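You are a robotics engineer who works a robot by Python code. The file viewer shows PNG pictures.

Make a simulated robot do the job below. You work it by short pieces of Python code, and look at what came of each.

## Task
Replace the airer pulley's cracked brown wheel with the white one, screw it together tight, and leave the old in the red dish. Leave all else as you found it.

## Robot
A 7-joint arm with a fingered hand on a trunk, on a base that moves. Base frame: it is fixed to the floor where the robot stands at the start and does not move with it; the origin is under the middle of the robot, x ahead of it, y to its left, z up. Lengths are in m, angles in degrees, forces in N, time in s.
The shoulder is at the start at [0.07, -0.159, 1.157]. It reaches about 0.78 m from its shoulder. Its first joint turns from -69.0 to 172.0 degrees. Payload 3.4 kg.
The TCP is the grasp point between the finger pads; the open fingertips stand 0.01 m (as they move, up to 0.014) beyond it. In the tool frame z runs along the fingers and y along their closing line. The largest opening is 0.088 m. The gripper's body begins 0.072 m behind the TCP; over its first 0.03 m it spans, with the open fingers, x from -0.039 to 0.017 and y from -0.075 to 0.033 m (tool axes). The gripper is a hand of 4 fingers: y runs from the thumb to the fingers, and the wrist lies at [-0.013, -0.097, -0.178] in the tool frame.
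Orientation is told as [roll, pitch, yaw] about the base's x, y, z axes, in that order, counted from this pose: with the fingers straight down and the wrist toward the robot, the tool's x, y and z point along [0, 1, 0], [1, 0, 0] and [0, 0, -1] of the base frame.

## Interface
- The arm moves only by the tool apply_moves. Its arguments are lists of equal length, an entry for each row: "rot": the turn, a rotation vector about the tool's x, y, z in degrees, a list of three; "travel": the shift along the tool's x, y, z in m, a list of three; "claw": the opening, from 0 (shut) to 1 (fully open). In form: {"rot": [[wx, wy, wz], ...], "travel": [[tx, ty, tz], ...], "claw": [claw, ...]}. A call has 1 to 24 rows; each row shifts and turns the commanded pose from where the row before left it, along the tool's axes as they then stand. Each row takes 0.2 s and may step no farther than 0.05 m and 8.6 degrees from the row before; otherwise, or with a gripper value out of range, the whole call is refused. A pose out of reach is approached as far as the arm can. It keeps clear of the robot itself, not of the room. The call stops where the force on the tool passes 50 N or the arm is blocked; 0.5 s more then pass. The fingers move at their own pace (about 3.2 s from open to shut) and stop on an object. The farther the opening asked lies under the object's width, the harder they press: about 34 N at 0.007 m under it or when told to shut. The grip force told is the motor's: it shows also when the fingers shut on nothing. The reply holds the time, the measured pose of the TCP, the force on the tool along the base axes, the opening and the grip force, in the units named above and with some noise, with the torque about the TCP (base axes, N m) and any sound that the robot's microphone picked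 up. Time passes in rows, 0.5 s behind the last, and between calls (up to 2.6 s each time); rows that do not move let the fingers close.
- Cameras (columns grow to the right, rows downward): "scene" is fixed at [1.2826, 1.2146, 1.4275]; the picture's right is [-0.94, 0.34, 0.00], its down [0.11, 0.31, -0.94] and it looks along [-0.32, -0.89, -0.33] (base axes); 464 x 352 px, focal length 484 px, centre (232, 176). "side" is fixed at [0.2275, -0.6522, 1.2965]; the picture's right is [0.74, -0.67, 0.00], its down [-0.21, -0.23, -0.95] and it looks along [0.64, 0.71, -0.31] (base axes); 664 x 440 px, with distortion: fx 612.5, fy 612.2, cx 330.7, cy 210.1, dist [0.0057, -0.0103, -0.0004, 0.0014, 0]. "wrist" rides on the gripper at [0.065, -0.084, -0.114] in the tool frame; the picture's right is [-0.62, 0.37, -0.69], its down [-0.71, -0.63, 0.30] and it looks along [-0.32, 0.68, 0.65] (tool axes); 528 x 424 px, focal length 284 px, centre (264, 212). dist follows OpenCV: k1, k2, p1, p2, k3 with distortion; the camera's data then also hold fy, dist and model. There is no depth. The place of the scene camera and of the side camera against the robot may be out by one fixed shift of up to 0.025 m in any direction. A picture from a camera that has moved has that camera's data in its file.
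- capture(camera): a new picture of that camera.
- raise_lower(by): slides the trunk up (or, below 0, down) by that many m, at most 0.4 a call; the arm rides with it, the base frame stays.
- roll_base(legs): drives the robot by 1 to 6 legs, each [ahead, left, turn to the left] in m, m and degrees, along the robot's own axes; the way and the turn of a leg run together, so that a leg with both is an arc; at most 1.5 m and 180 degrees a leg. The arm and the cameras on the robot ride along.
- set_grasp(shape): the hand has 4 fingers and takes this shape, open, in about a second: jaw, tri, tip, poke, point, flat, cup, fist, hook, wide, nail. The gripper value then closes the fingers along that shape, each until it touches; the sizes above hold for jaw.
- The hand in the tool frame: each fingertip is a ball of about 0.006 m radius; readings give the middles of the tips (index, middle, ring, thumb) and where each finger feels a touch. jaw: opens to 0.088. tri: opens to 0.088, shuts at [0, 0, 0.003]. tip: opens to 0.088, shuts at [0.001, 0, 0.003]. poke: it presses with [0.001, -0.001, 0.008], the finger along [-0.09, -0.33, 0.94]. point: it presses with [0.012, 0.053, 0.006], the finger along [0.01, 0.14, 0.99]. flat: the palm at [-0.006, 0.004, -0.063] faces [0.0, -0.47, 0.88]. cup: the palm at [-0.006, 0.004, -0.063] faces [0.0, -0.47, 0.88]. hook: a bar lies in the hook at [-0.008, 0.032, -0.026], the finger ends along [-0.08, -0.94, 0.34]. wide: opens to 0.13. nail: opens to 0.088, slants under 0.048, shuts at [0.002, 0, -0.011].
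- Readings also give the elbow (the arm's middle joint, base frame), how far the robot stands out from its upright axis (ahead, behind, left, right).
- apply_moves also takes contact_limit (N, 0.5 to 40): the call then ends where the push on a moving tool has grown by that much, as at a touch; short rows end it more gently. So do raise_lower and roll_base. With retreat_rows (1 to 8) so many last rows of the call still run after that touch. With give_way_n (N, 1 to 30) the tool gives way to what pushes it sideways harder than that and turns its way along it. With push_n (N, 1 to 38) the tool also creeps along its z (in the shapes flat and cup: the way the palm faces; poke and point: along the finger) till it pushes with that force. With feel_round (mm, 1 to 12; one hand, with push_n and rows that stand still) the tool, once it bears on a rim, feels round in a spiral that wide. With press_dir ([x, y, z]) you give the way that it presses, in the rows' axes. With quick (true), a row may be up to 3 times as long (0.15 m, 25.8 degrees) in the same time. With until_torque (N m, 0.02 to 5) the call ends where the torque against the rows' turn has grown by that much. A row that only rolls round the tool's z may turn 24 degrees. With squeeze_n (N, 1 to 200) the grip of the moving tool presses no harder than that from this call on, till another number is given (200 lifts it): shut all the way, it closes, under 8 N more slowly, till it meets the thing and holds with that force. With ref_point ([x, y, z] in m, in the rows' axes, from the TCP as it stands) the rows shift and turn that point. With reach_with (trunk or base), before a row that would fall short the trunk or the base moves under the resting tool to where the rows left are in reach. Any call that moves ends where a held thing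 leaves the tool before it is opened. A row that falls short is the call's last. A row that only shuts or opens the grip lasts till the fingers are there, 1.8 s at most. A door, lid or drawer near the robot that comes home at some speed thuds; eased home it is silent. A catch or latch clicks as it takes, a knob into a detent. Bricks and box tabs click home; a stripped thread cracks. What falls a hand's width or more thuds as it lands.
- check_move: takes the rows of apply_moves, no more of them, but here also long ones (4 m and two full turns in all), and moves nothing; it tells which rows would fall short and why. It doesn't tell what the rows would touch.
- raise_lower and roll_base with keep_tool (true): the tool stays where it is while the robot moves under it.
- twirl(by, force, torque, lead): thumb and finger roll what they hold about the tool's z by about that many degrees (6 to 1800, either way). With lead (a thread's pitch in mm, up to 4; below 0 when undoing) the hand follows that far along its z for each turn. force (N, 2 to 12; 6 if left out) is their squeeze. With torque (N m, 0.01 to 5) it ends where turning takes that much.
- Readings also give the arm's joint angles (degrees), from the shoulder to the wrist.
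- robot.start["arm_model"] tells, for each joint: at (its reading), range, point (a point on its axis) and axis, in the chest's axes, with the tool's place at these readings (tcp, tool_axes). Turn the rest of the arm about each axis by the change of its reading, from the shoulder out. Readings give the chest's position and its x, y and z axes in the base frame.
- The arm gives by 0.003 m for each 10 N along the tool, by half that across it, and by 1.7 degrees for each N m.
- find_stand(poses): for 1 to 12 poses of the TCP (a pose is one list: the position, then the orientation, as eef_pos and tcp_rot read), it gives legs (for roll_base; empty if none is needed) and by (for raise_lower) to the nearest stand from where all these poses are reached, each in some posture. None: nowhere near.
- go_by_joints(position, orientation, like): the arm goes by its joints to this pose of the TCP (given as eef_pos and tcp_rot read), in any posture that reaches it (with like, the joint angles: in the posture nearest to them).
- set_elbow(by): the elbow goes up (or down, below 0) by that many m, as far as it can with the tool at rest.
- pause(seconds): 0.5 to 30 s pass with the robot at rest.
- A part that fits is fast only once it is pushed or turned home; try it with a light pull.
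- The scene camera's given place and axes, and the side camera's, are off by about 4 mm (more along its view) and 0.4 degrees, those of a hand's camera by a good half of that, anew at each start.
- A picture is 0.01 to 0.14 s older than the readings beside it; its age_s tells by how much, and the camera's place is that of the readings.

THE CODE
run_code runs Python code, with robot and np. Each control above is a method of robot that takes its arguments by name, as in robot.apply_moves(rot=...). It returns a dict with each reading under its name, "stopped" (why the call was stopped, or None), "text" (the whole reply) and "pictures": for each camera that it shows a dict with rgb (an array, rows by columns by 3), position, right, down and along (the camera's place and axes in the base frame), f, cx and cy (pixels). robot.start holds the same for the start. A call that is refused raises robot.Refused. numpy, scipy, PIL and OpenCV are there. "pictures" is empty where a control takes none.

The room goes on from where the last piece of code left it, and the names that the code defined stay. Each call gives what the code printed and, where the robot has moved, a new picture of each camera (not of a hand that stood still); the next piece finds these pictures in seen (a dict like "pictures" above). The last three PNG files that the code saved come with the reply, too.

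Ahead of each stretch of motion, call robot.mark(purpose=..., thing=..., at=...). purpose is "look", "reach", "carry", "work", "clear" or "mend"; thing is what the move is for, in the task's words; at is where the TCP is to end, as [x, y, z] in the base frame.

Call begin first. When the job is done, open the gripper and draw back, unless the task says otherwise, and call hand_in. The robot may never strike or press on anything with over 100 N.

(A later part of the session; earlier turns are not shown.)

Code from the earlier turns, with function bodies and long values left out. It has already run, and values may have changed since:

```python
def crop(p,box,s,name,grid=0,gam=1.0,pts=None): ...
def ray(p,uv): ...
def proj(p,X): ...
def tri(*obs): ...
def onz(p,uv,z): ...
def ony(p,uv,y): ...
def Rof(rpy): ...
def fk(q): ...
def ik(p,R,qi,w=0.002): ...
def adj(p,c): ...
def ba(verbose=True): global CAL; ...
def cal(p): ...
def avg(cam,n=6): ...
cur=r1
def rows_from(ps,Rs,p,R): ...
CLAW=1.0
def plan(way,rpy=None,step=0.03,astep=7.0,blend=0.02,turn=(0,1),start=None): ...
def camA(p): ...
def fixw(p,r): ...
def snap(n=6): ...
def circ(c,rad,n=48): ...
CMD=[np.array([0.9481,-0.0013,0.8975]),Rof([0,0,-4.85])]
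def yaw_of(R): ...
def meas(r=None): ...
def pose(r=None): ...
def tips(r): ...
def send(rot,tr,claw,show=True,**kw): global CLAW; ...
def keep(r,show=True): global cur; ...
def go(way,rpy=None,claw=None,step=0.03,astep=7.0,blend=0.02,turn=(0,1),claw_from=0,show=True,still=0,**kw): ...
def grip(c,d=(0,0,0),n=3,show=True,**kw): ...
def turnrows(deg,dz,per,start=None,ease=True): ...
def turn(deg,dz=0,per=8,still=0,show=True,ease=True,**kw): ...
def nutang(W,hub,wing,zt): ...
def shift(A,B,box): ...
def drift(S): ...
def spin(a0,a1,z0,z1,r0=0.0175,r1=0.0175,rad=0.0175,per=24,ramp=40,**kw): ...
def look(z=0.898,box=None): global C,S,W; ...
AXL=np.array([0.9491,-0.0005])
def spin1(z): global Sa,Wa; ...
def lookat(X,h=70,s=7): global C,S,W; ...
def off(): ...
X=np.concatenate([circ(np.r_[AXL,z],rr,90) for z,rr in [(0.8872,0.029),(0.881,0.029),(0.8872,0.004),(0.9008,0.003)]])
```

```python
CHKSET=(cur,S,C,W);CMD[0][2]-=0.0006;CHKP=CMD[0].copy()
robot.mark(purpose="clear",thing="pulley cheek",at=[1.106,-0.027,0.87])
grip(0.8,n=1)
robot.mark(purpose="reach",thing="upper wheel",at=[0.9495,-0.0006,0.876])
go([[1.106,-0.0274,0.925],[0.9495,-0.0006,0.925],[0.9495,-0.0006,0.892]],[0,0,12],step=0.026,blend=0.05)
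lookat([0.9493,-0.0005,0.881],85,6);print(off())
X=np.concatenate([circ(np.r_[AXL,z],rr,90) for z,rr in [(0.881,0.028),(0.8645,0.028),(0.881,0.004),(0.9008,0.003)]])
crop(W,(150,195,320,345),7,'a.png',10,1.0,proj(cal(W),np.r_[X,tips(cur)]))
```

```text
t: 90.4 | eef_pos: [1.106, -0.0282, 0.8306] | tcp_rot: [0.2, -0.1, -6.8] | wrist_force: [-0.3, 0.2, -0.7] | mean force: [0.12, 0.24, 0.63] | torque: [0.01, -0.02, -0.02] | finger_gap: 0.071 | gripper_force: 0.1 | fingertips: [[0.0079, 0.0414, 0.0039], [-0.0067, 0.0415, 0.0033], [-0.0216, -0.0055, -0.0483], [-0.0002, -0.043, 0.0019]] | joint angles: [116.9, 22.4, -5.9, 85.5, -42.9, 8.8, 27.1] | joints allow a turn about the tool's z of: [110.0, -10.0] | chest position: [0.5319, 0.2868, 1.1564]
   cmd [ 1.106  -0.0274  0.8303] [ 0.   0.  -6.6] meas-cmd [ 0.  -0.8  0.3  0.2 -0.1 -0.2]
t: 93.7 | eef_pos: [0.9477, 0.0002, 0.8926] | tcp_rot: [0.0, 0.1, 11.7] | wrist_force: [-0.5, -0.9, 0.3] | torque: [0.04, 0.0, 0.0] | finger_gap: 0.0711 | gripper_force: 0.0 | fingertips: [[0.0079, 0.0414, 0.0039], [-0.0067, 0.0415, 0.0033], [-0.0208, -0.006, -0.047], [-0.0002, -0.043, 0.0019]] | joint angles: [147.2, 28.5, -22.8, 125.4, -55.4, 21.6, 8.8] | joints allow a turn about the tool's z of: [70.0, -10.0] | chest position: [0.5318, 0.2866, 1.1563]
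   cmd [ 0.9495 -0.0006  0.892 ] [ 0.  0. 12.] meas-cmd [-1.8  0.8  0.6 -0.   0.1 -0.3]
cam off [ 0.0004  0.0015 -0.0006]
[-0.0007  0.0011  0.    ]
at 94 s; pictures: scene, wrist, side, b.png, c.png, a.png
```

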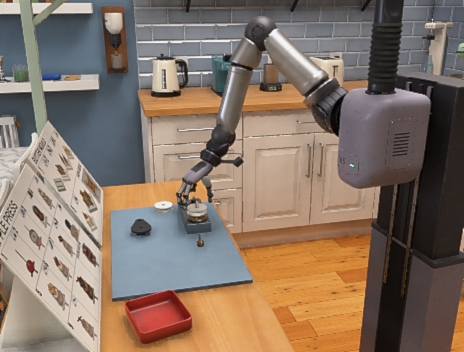

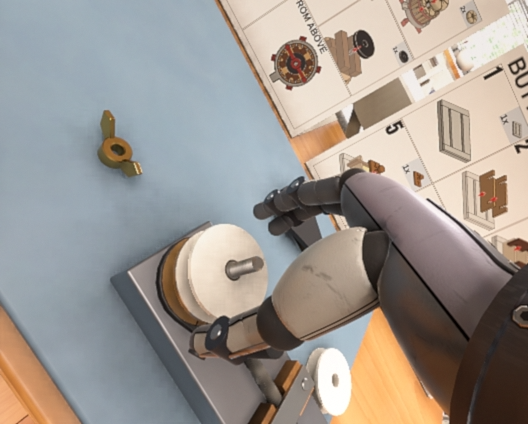

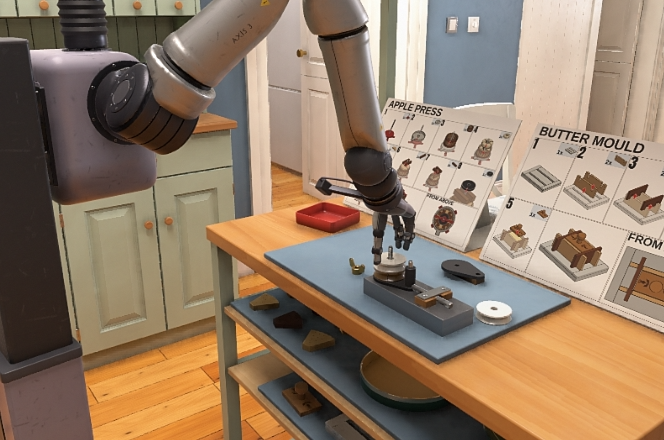

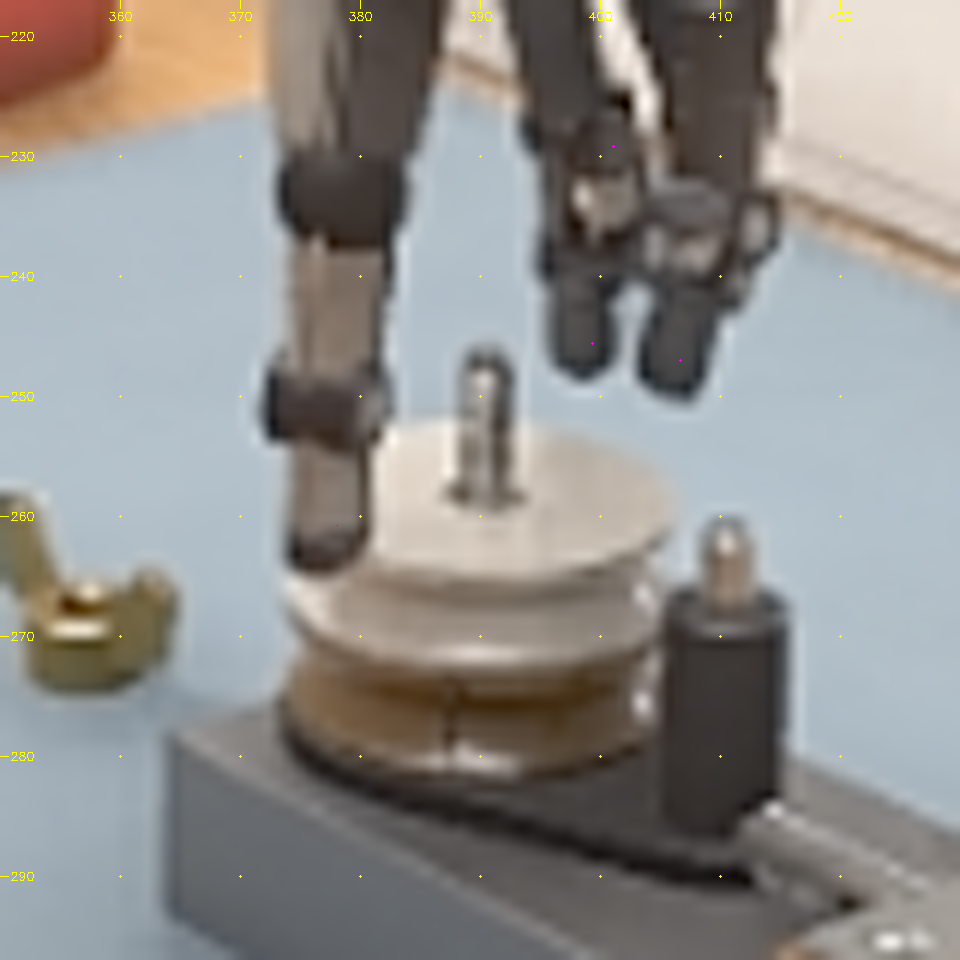

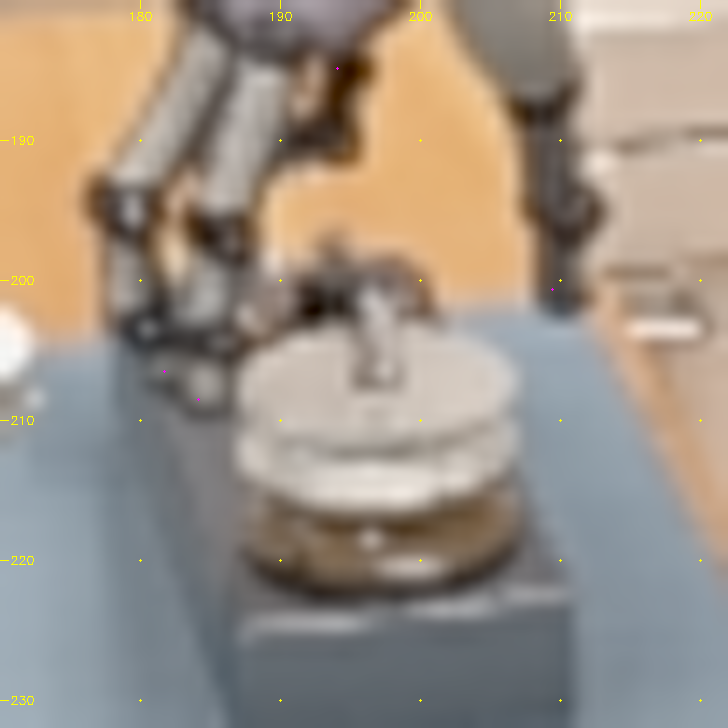

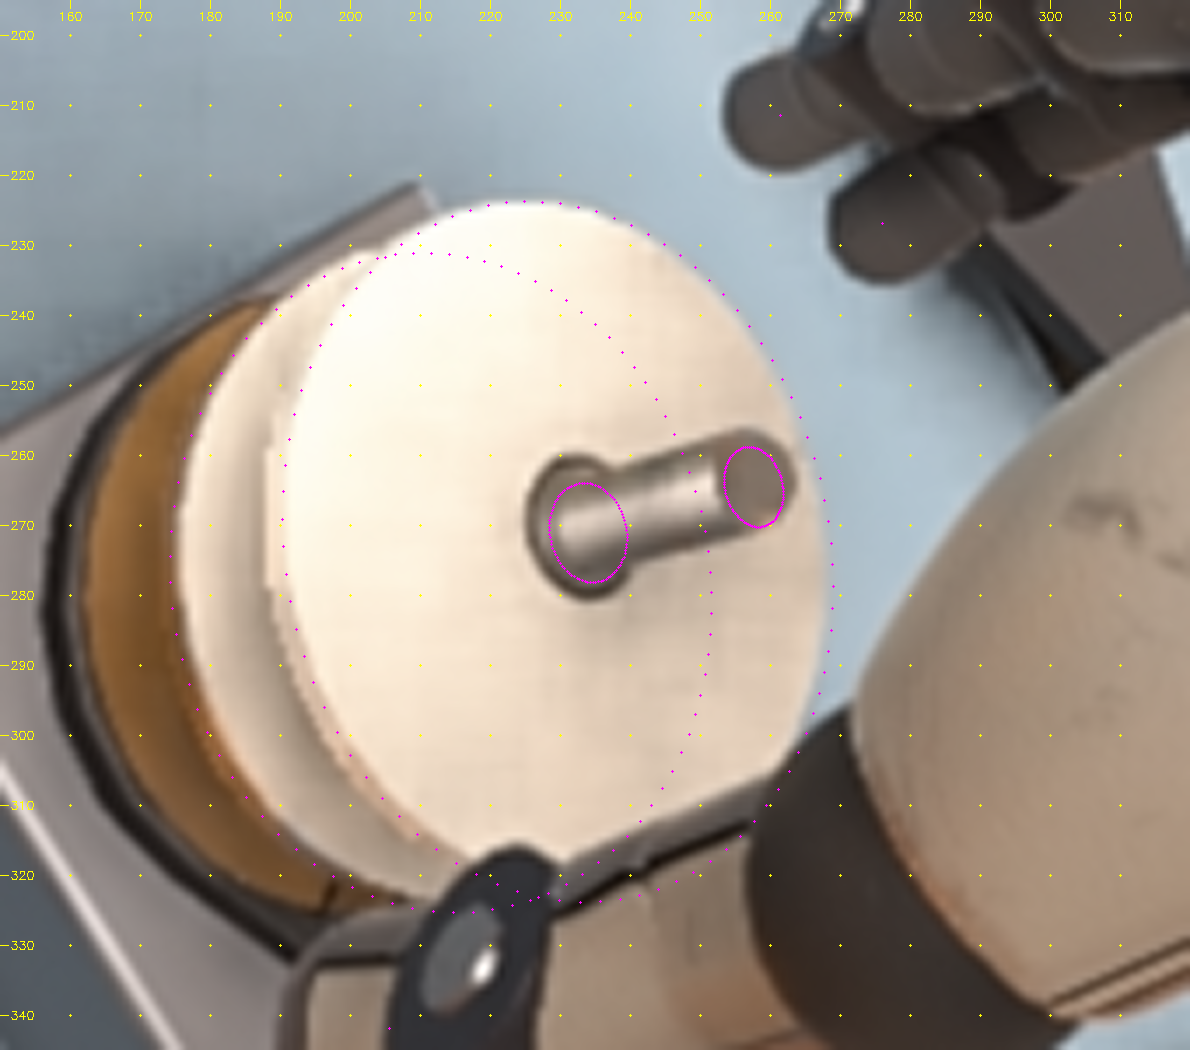

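```python
go([[0.9494,-0.0005,0.876]],claw=0.73,step=0.005)
grip(0,n=4,squeeze_n=9)
lookat([0.9493,-0.0005,0.876],85,6);print(off())
crop(W,(165,190,335,340),7,'a.png',10,1.0,proj(cal(W),np.r_[X,tips(cur)]))
```

```text
t: 94.8 | eef_pos: [0.9482, -0.0003, 0.8764] | tcp_rot: [0.0, 0.1, 11.7] | wrist_force: [-0.2, 0.1, -0.4] | torque: [-0.03, 0.0, -0.06] | finger_gap: 0.0667 | gripper_force: 0.1 | fingertips: [[0.0075, 0.0379, 0.0039], [-0.0071, 0.0383, 0.0029], [-0.0206, -0.0065, -0.0461], [-0.0003, -0.0391, 0.0028]] | joint angles: [143.0, 28.1, -22.0, 124.4, -53.0, 24.5, 7.1] | joints allow a turn about the tool's z of: [70.0, -10.0] | chest position: [0.5319, 0.2866, 1.1563]
   cmd [ 0.9494 -0.0005  0.876 ] [ 0.  0. 12.] meas-cmd [-1.2  0.2  0.4 -0.   0.1 -0.3]
t: 96.8 | eef_pos: [0.9486, -0.0006, 0.8765] | tcp_rot: [0.0, 0.1, 11.7] | wrist_force: [1.2, 1.2, 0.9] | mean force: [0.94, 0.46, 0.04] | torque: [-0.03, -0.04, -0.04] | finger_gap: 0.0498 | gripper_force: 9.4 | fingertips: [[0.0074, 0.0311, 0.0038], [-0.0069, 0.0299, 0.0036], [-0.0208, -0.006, -0.0516], [0.0005, -0.0324, 0.0038]] | touch: [[0.0059, 0.0267, 0.0038], [-0.0065, 0.0256, 0.0026], -, [0.0003, -0.0278, 0.003]] | joint angles: [143.1, 28.2, -22.0, 124.3, -53.2, 24.4, 7.1] | joints allow a turn about the tool's z of: [70.0, -10.0] | chest position: [0.5321, 0.2868, 1.1563]
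   cmd [ 0.9494 -0.0005  0.876 ] [ 0.  0. 12.] meas-cmd [-0.8 -0.1  0.5 -0.   0.1 -0.3]
cam off [ 0.0015 -0.     -0.0003]
[ 0.0003 -0.0001  0.0001]
at 97 s; pictures: scene, wrist, side, b.png, c.png, a.png
```

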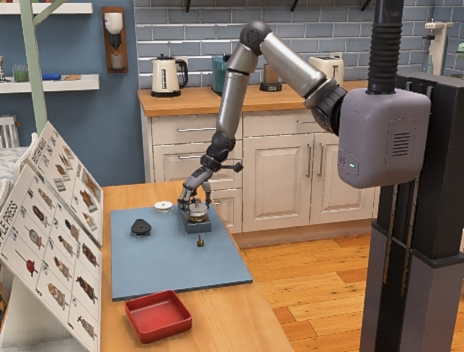

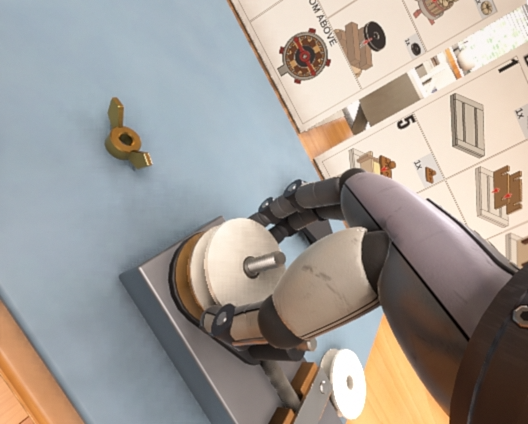

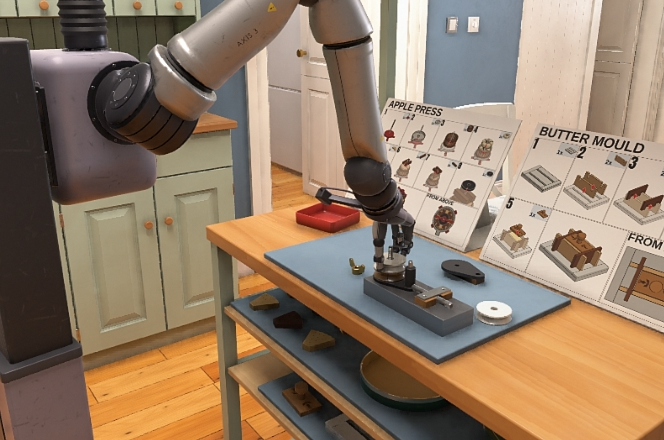

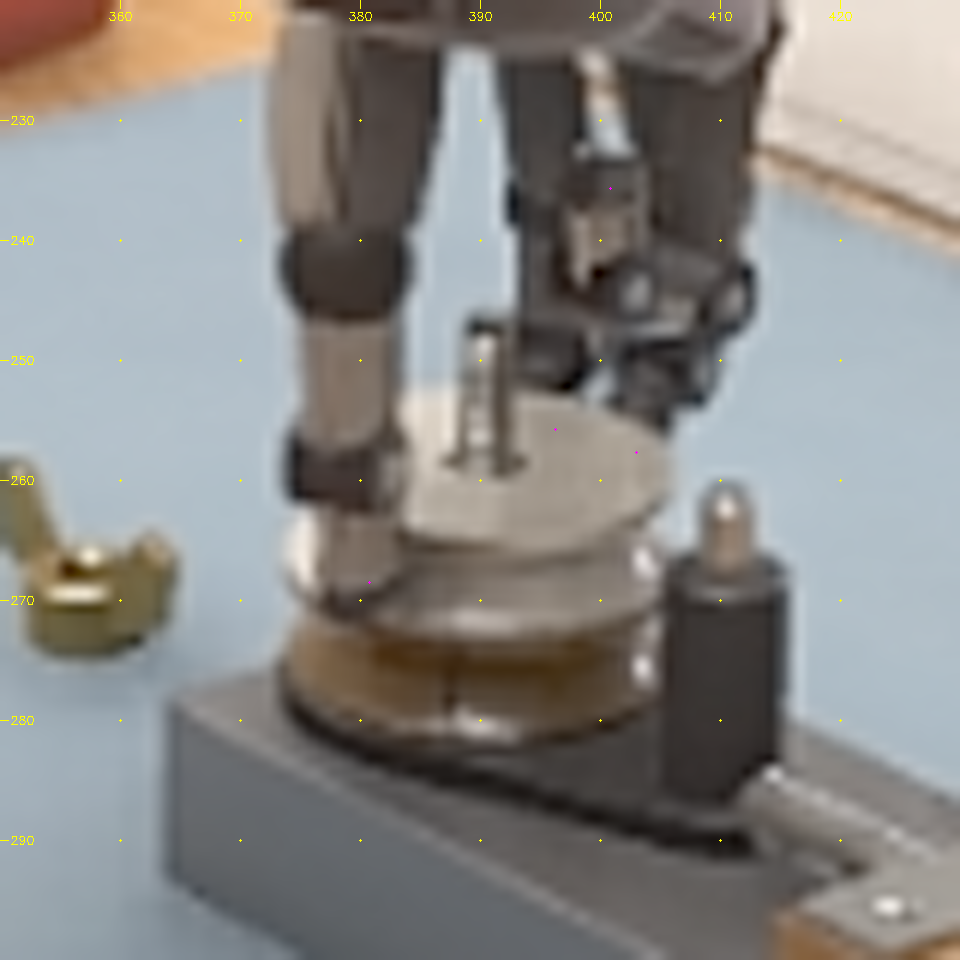

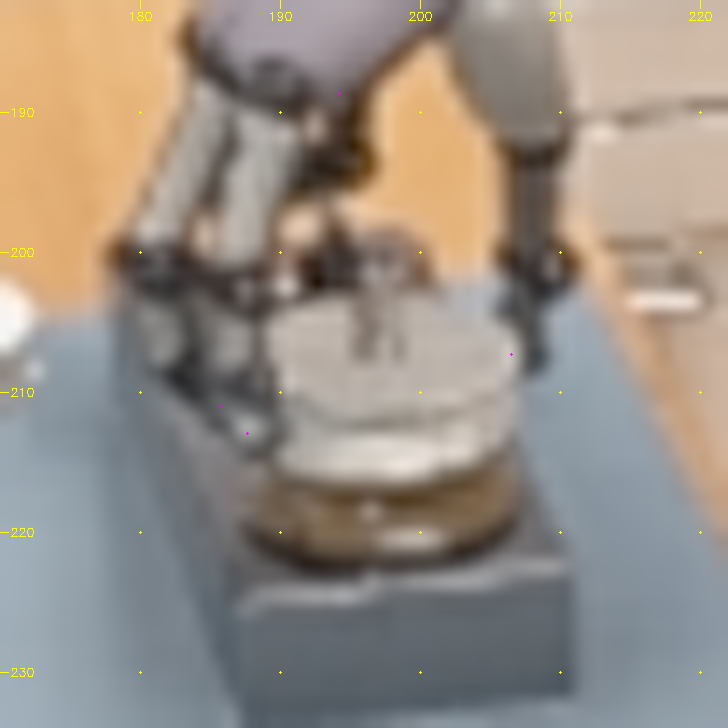

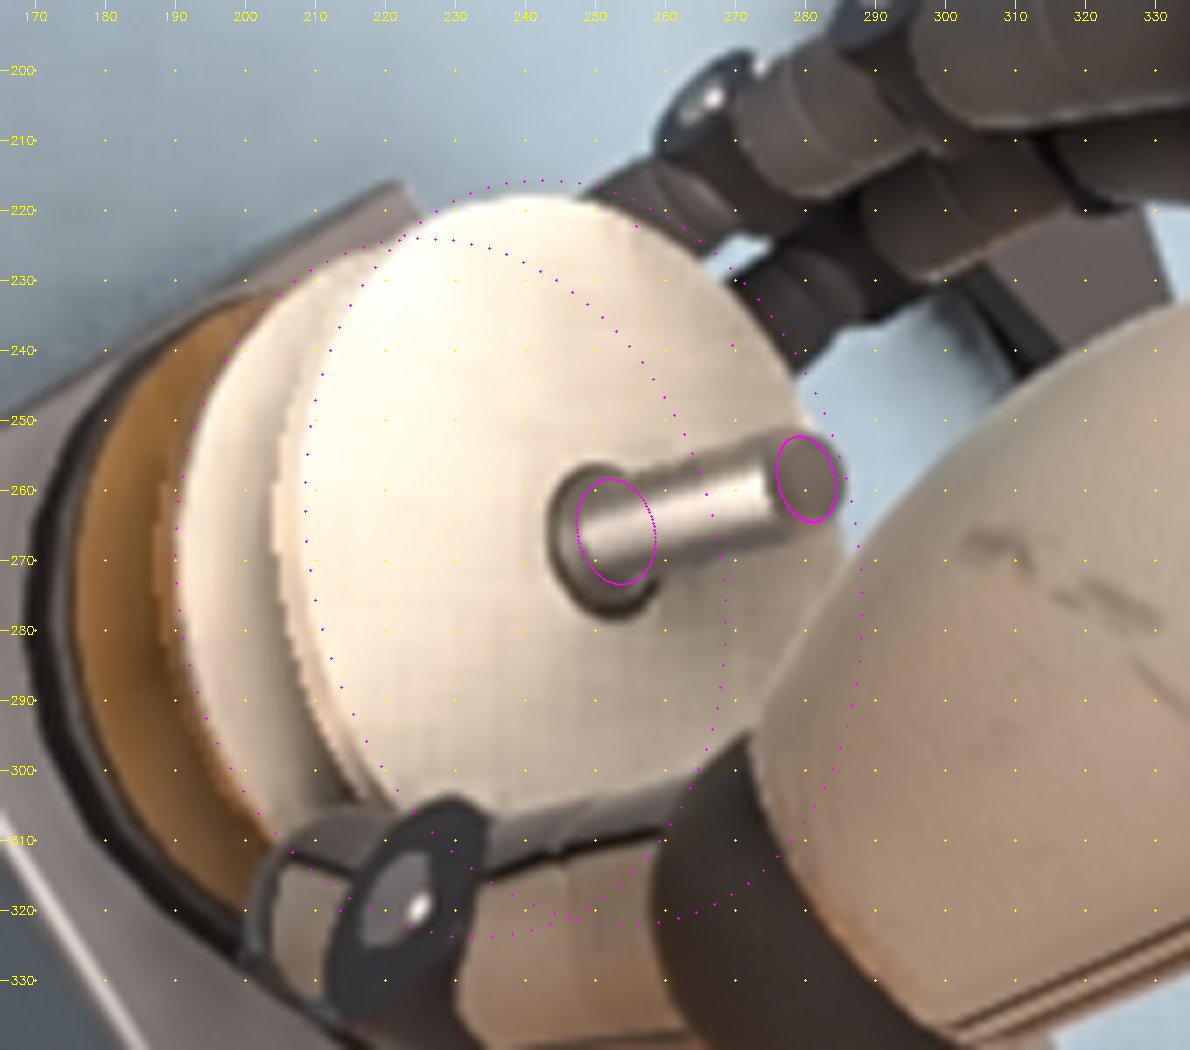

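```python
UWG=(cur,S,C,W)
robot.mark(purpose="carry",thing="upper wheel",at=[1.07,0.08,0.824])
go([[0.9497,-0.0005,0.924]],step=0.005,contact_limit=4)
lookat([0.9493,-0.0005,0.90],85,6);print(off())
crop(W,(135,195,315,355),7,'a.png',10,1.0)
UWUP=(cur,S,C,W)
```

```text
t: 100.3 | eef_pos: [0.9488, -0.0003, 0.9227] | tcp_rot: [0.0, 0.1, 11.7] | wrist_force: [0.0, 0.6, -0.6] | torque: [0.01, -0.03, -0.01] | finger_gap: 0.0493 | gripper_force: 9.4 | fingertips: [[0.007, 0.0304, 0.0025], [-0.0069, 0.0299, 0.0036], [-0.021, -0.0034, -0.0551], [0.0005, -0.0324, 0.0038]] | touch: [[0.0052, 0.0259, 0.0028], [-0.0063, 0.0254, 0.0032], -, [-0.0005, -0.0276, 0.0029]] | joint angles: [156.1, 30.1, -23.6, 127.1, -60.2, 14.3, 12.2] | joints allow a turn about the tool's z of: [60.0, 0.0] | chest position: [0.5317, 0.2865, 1.1563]
   cmd [ 0.9497 -0.0005  0.924 ] [ 0.  0. 12.] meas-cmd [-0.9  0.2 -1.3 -0.   0.1 -0.3]
cam off [ 0.0003  0.0011 -0.0008]
[-0.0003  0.0006 -0.001 ]
at 100 s; pictures: scene, wrist, side, b.png, c.png, a.png
```

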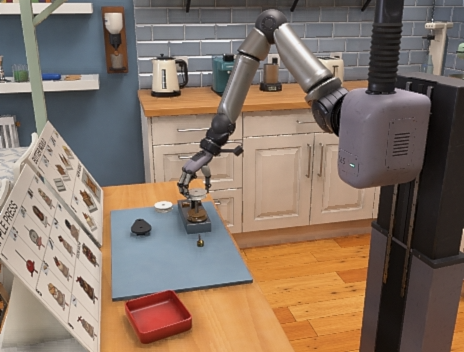

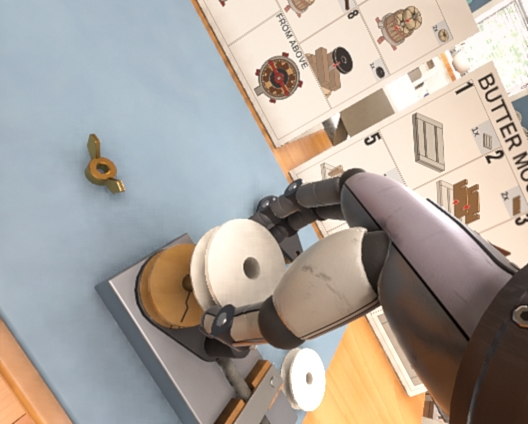

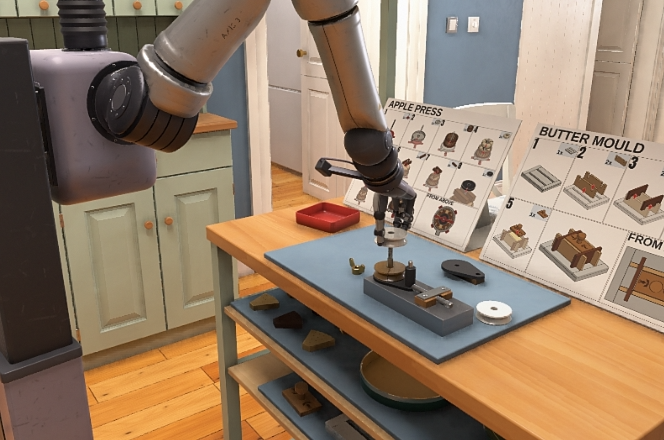

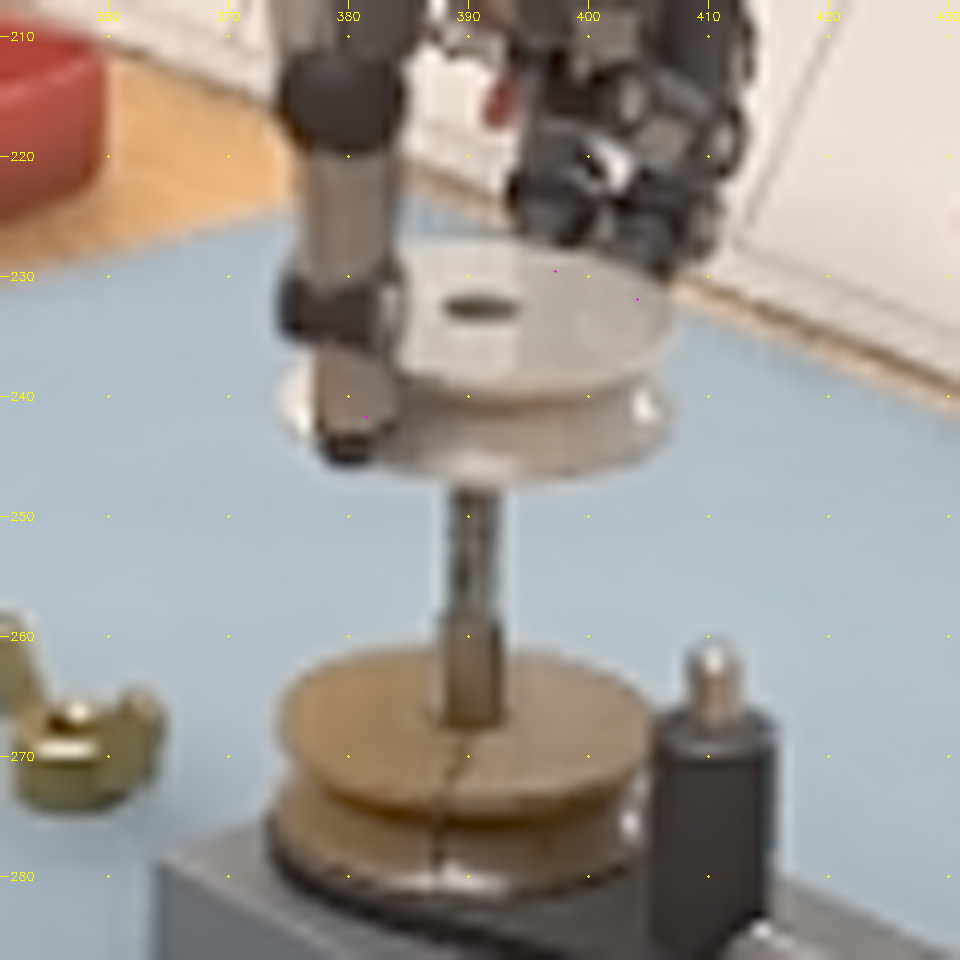

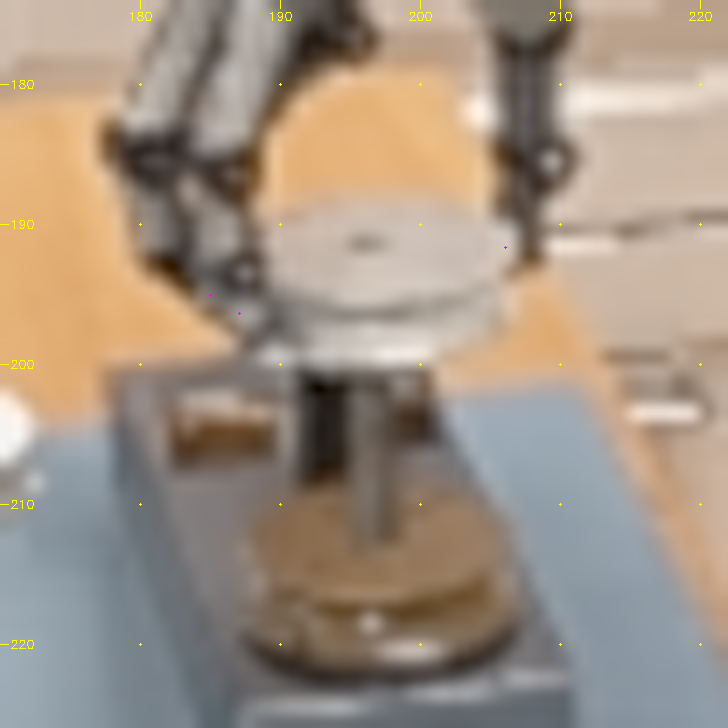

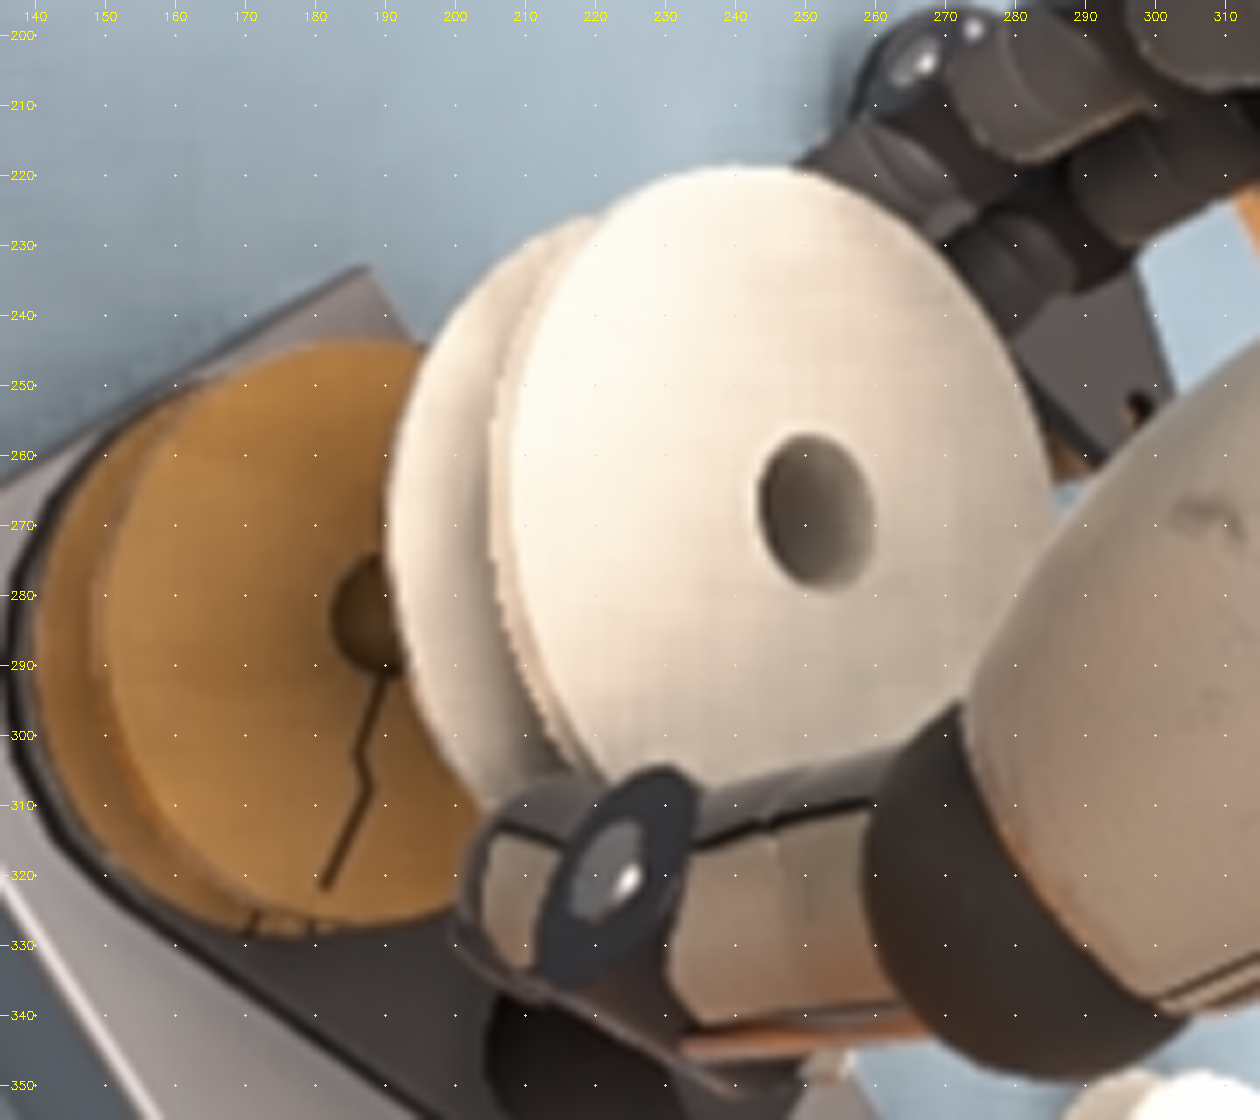

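```python
def chk(way,rpy=None,**k):
    rot,tr=plan(way,rpy,**k);t=robot.check_move(rot=rot[:24],travel=tr[:24],claw=[CLAW]*len(rot[:24]))['text'];print(len(rot),t.split('\nfingertips')[0]);return t.startswith('every row')
way=[[1.01,0.04,0.926],[1.065,0.078,0.90],[1.065,0.078,0.831]]
if chk(way,step=0.022,blend=0.04):
    robot.mark(purpose="carry",thing="upper wheel",at=[1.065,0.078,0.824])
    go(way,step=0.022,blend=0.04)
    go([[1.065,0.078,0.820]],step=0.0015,contact_limit=2.5)
    lookat(pose()[0],85,6);print(off())
```

```text
13 every row is in reach
t: 103.3 | eef_pos: [1.0645, 0.0783, 0.831] | tcp_rot: [0.0, 0.1, 11.7] | wrist_force: [-0.5, -0.6, -0.7] | torque: [-0.02, -0.06, -0.03] | finger_gap: 0.0493 | gripper_force: 8.7 | fingertips: [[0.007, 0.0304, 0.0025], [-0.0069, 0.0299, 0.0036], [-0.021, -0.0034, -0.0551], [0.0005, -0.0324, 0.0038]] | touch: [[0.0045, 0.0258, 0.0028], [-0.007, 0.0262, 0.0034], -, [-0.0004, -0.0279, 0.0028]] | joint angles: [121.6, 13.4, -4.4, 101.2, -41.6, 18.7, 17.4] | joints allow a turn about the tool's z of: [40.0, -10.0] | chest position: [0.5313, 0.2874, 1.1579]
   cmd [1.065 0.078 0.831] [ 0.  0. 12.] meas-cmd [-0.5  0.3 -0.  -0.   0.1 -0.3]
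t: 105.6 | eef_pos: [1.0652, 0.0787, 0.8243] | tcp_rot: [0.0, 0.1, 11.7] | wrist_force: [0.5, -0.5, 0.7] | torque: [-0.01, 0.0, -0.01] | finger_gap: 0.0493 | gripper_force: 9.0 | fingertips: [[0.0068, 0.0288, 0.0031], [-0.007, 0.0298, 0.0031], [-0.021, -0.0034, -0.0551], [0.0005, -0.0324, 0.0038]] | touch: [[0.0046, 0.0255, 0.0032], [-0.0074, 0.0263, 0.0032], -, [-0.0004, -0.028, 0.0023]] | joint angles: [120.2, 13.0, -4.4, 100.4, -41.0, 19.4, 17.2] | joints allow a turn about the tool's z of: [40.0, -10.0] | chest position: [0.531, 0.2874, 1.1579] | stopped in row 9: the force on the tool changed by as much as was asked; the commanded pose now lies on the row's line, as far along as the tool got
   cmd [1.065  0.078  0.8243] [ 0.  0. 12.] meas-cmd [ 0.2  0.7 -0.  -0.   0.1 -0.3]
cam off [ 0.0016  0.0009 -0.0004]
[ 0.0009  0.0008 -0.0002]
at 106 s; pictures: scene, wrist, side, a.png, b.png, c.png
```

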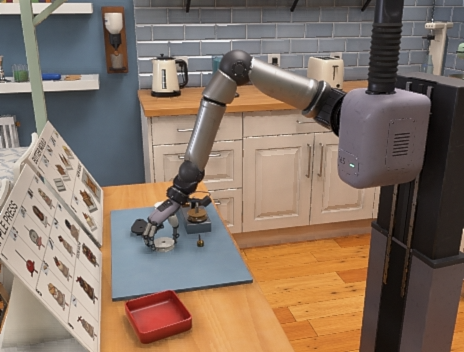

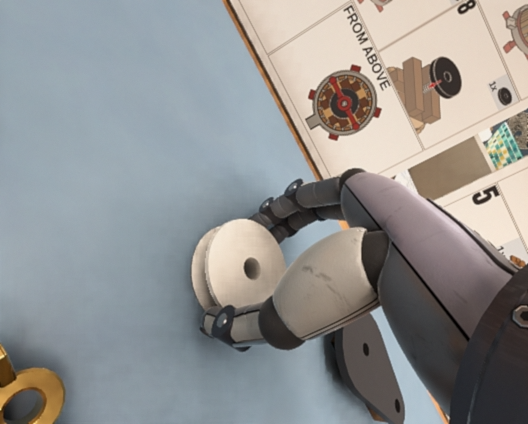

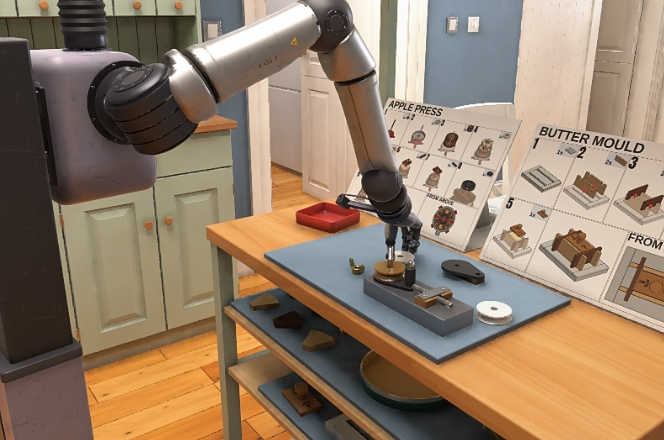

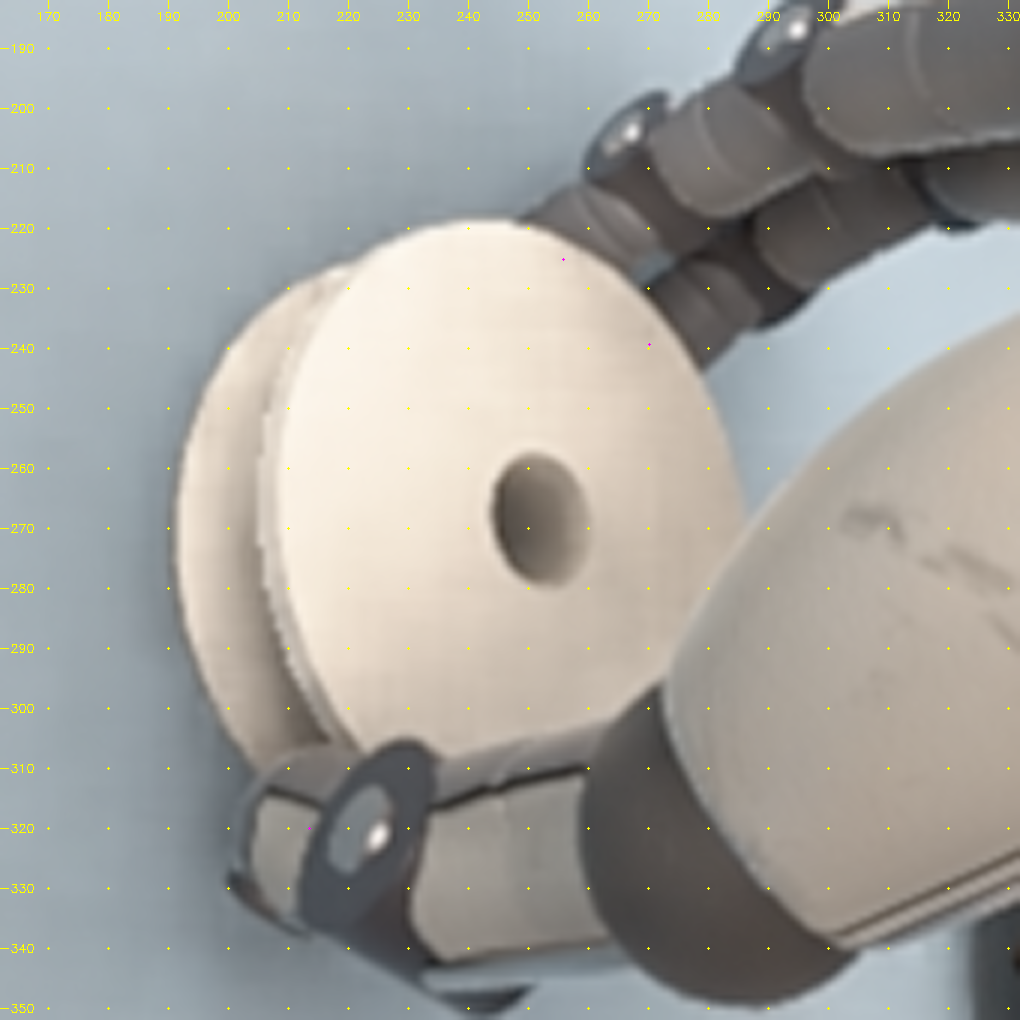

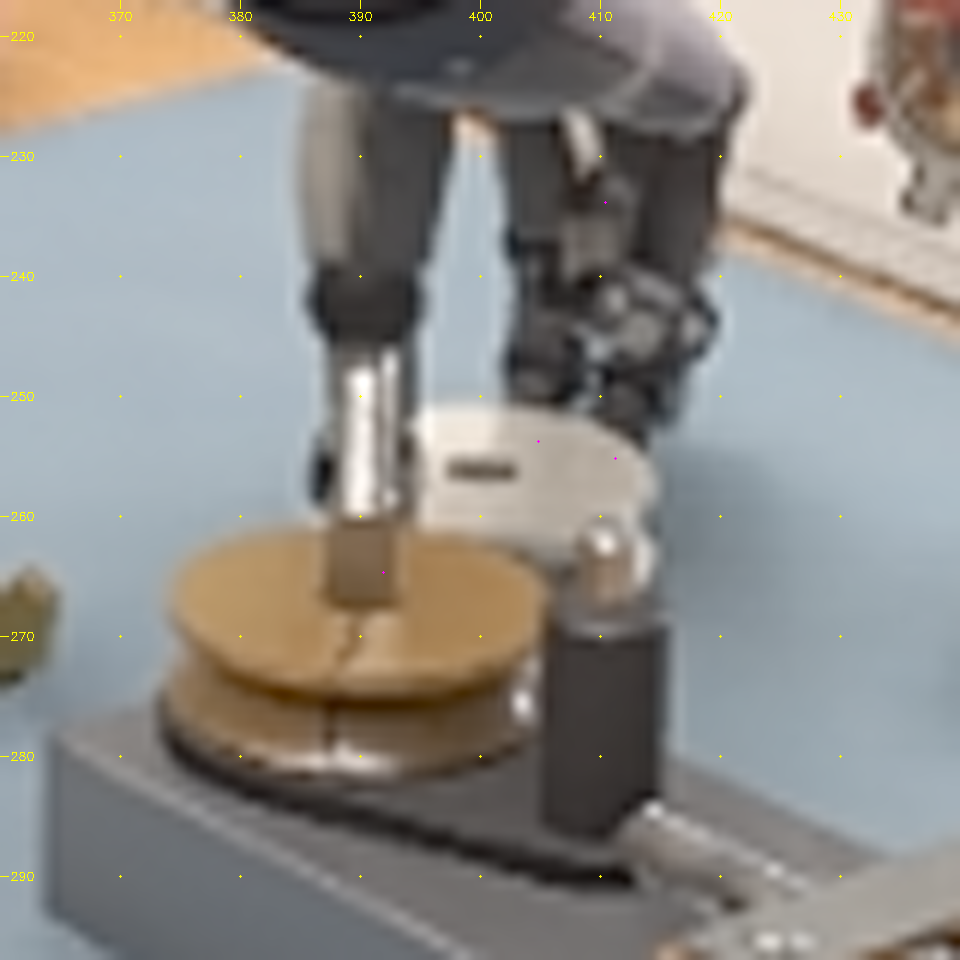

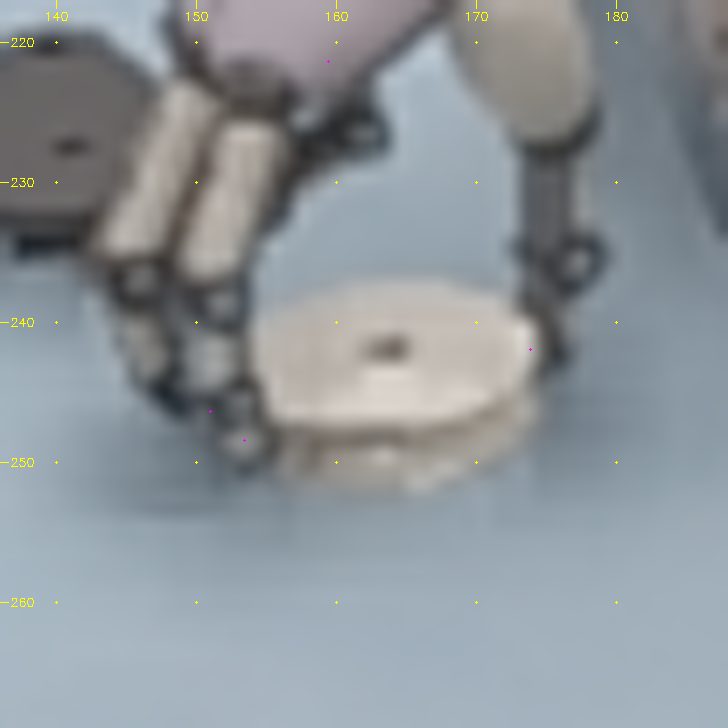

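```python
UWSET=(cur,S,C,W);CMD[0][2]-=0.0002;UWP=CMD[0].copy()
robot.mark(purpose="clear",thing="upper wheel",at=[1.065,0.078,0.87])
grip(0.78,n=1,show=False)
robot.mark(purpose="reach",thing="cracked brown wheel",at=[0.9497,-0.0005,0.86])
go([[1.065,0.078,0.925],[0.9497,-0.0005,0.925],[0.9497,-0.0005,0.878]],step=0.026,blend=0.045)
lookat([0.9493,-0.0005,0.87],85,6);print(off())
X=np.concatenate([circ(np.r_[AXL,z],rr,90) for z,rr in [(0.848,0.028),(0.864,0.028),(0.881,0.005),(0.9008,0.003)]])
crop(W,(150,195,320,345),7,'a.png',10,0.8,proj(cal(W),np.r_[X,tips(cur)]))
```

```text
t: 110.5 | eef_pos: [0.9494, 0.0001, 0.8762] | tcp_rot: [-0.1, 0.1, 11.7] | wrist_force: [0.7, 0.4, 1.0] | torque: [-0.01, 0.0, 0.02] | finger_gap: 0.0694 | gripper_force: 0.1 | fingertips: [[0.0085, 0.04, 0.0029], [-0.0075, 0.0394, 0.0029], [-0.0212, -0.0065, -0.0472], [0.0007, -0.0414, 0.0033]] | joint angles: [143.8, 29.6, -21.4, 124.2, -51.9, 22.9, 5.0] | joints allow a turn about the tool's z of: [70.0, -10.0] | chest position: [0.5321, 0.2859, 1.1571]
   cmd [ 0.9497 -0.0005  0.878 ] [ 0.  0. 12.] meas-cmd [-0.3  0.6 -1.8 -0.1  0.1 -0.3]
cam off [-0.      0.0014 -0.0015]
[-0.0002  0.001  -0.0016]
at 110 s; pictures: scene, wrist, side, b.png, c.png, a.png
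```

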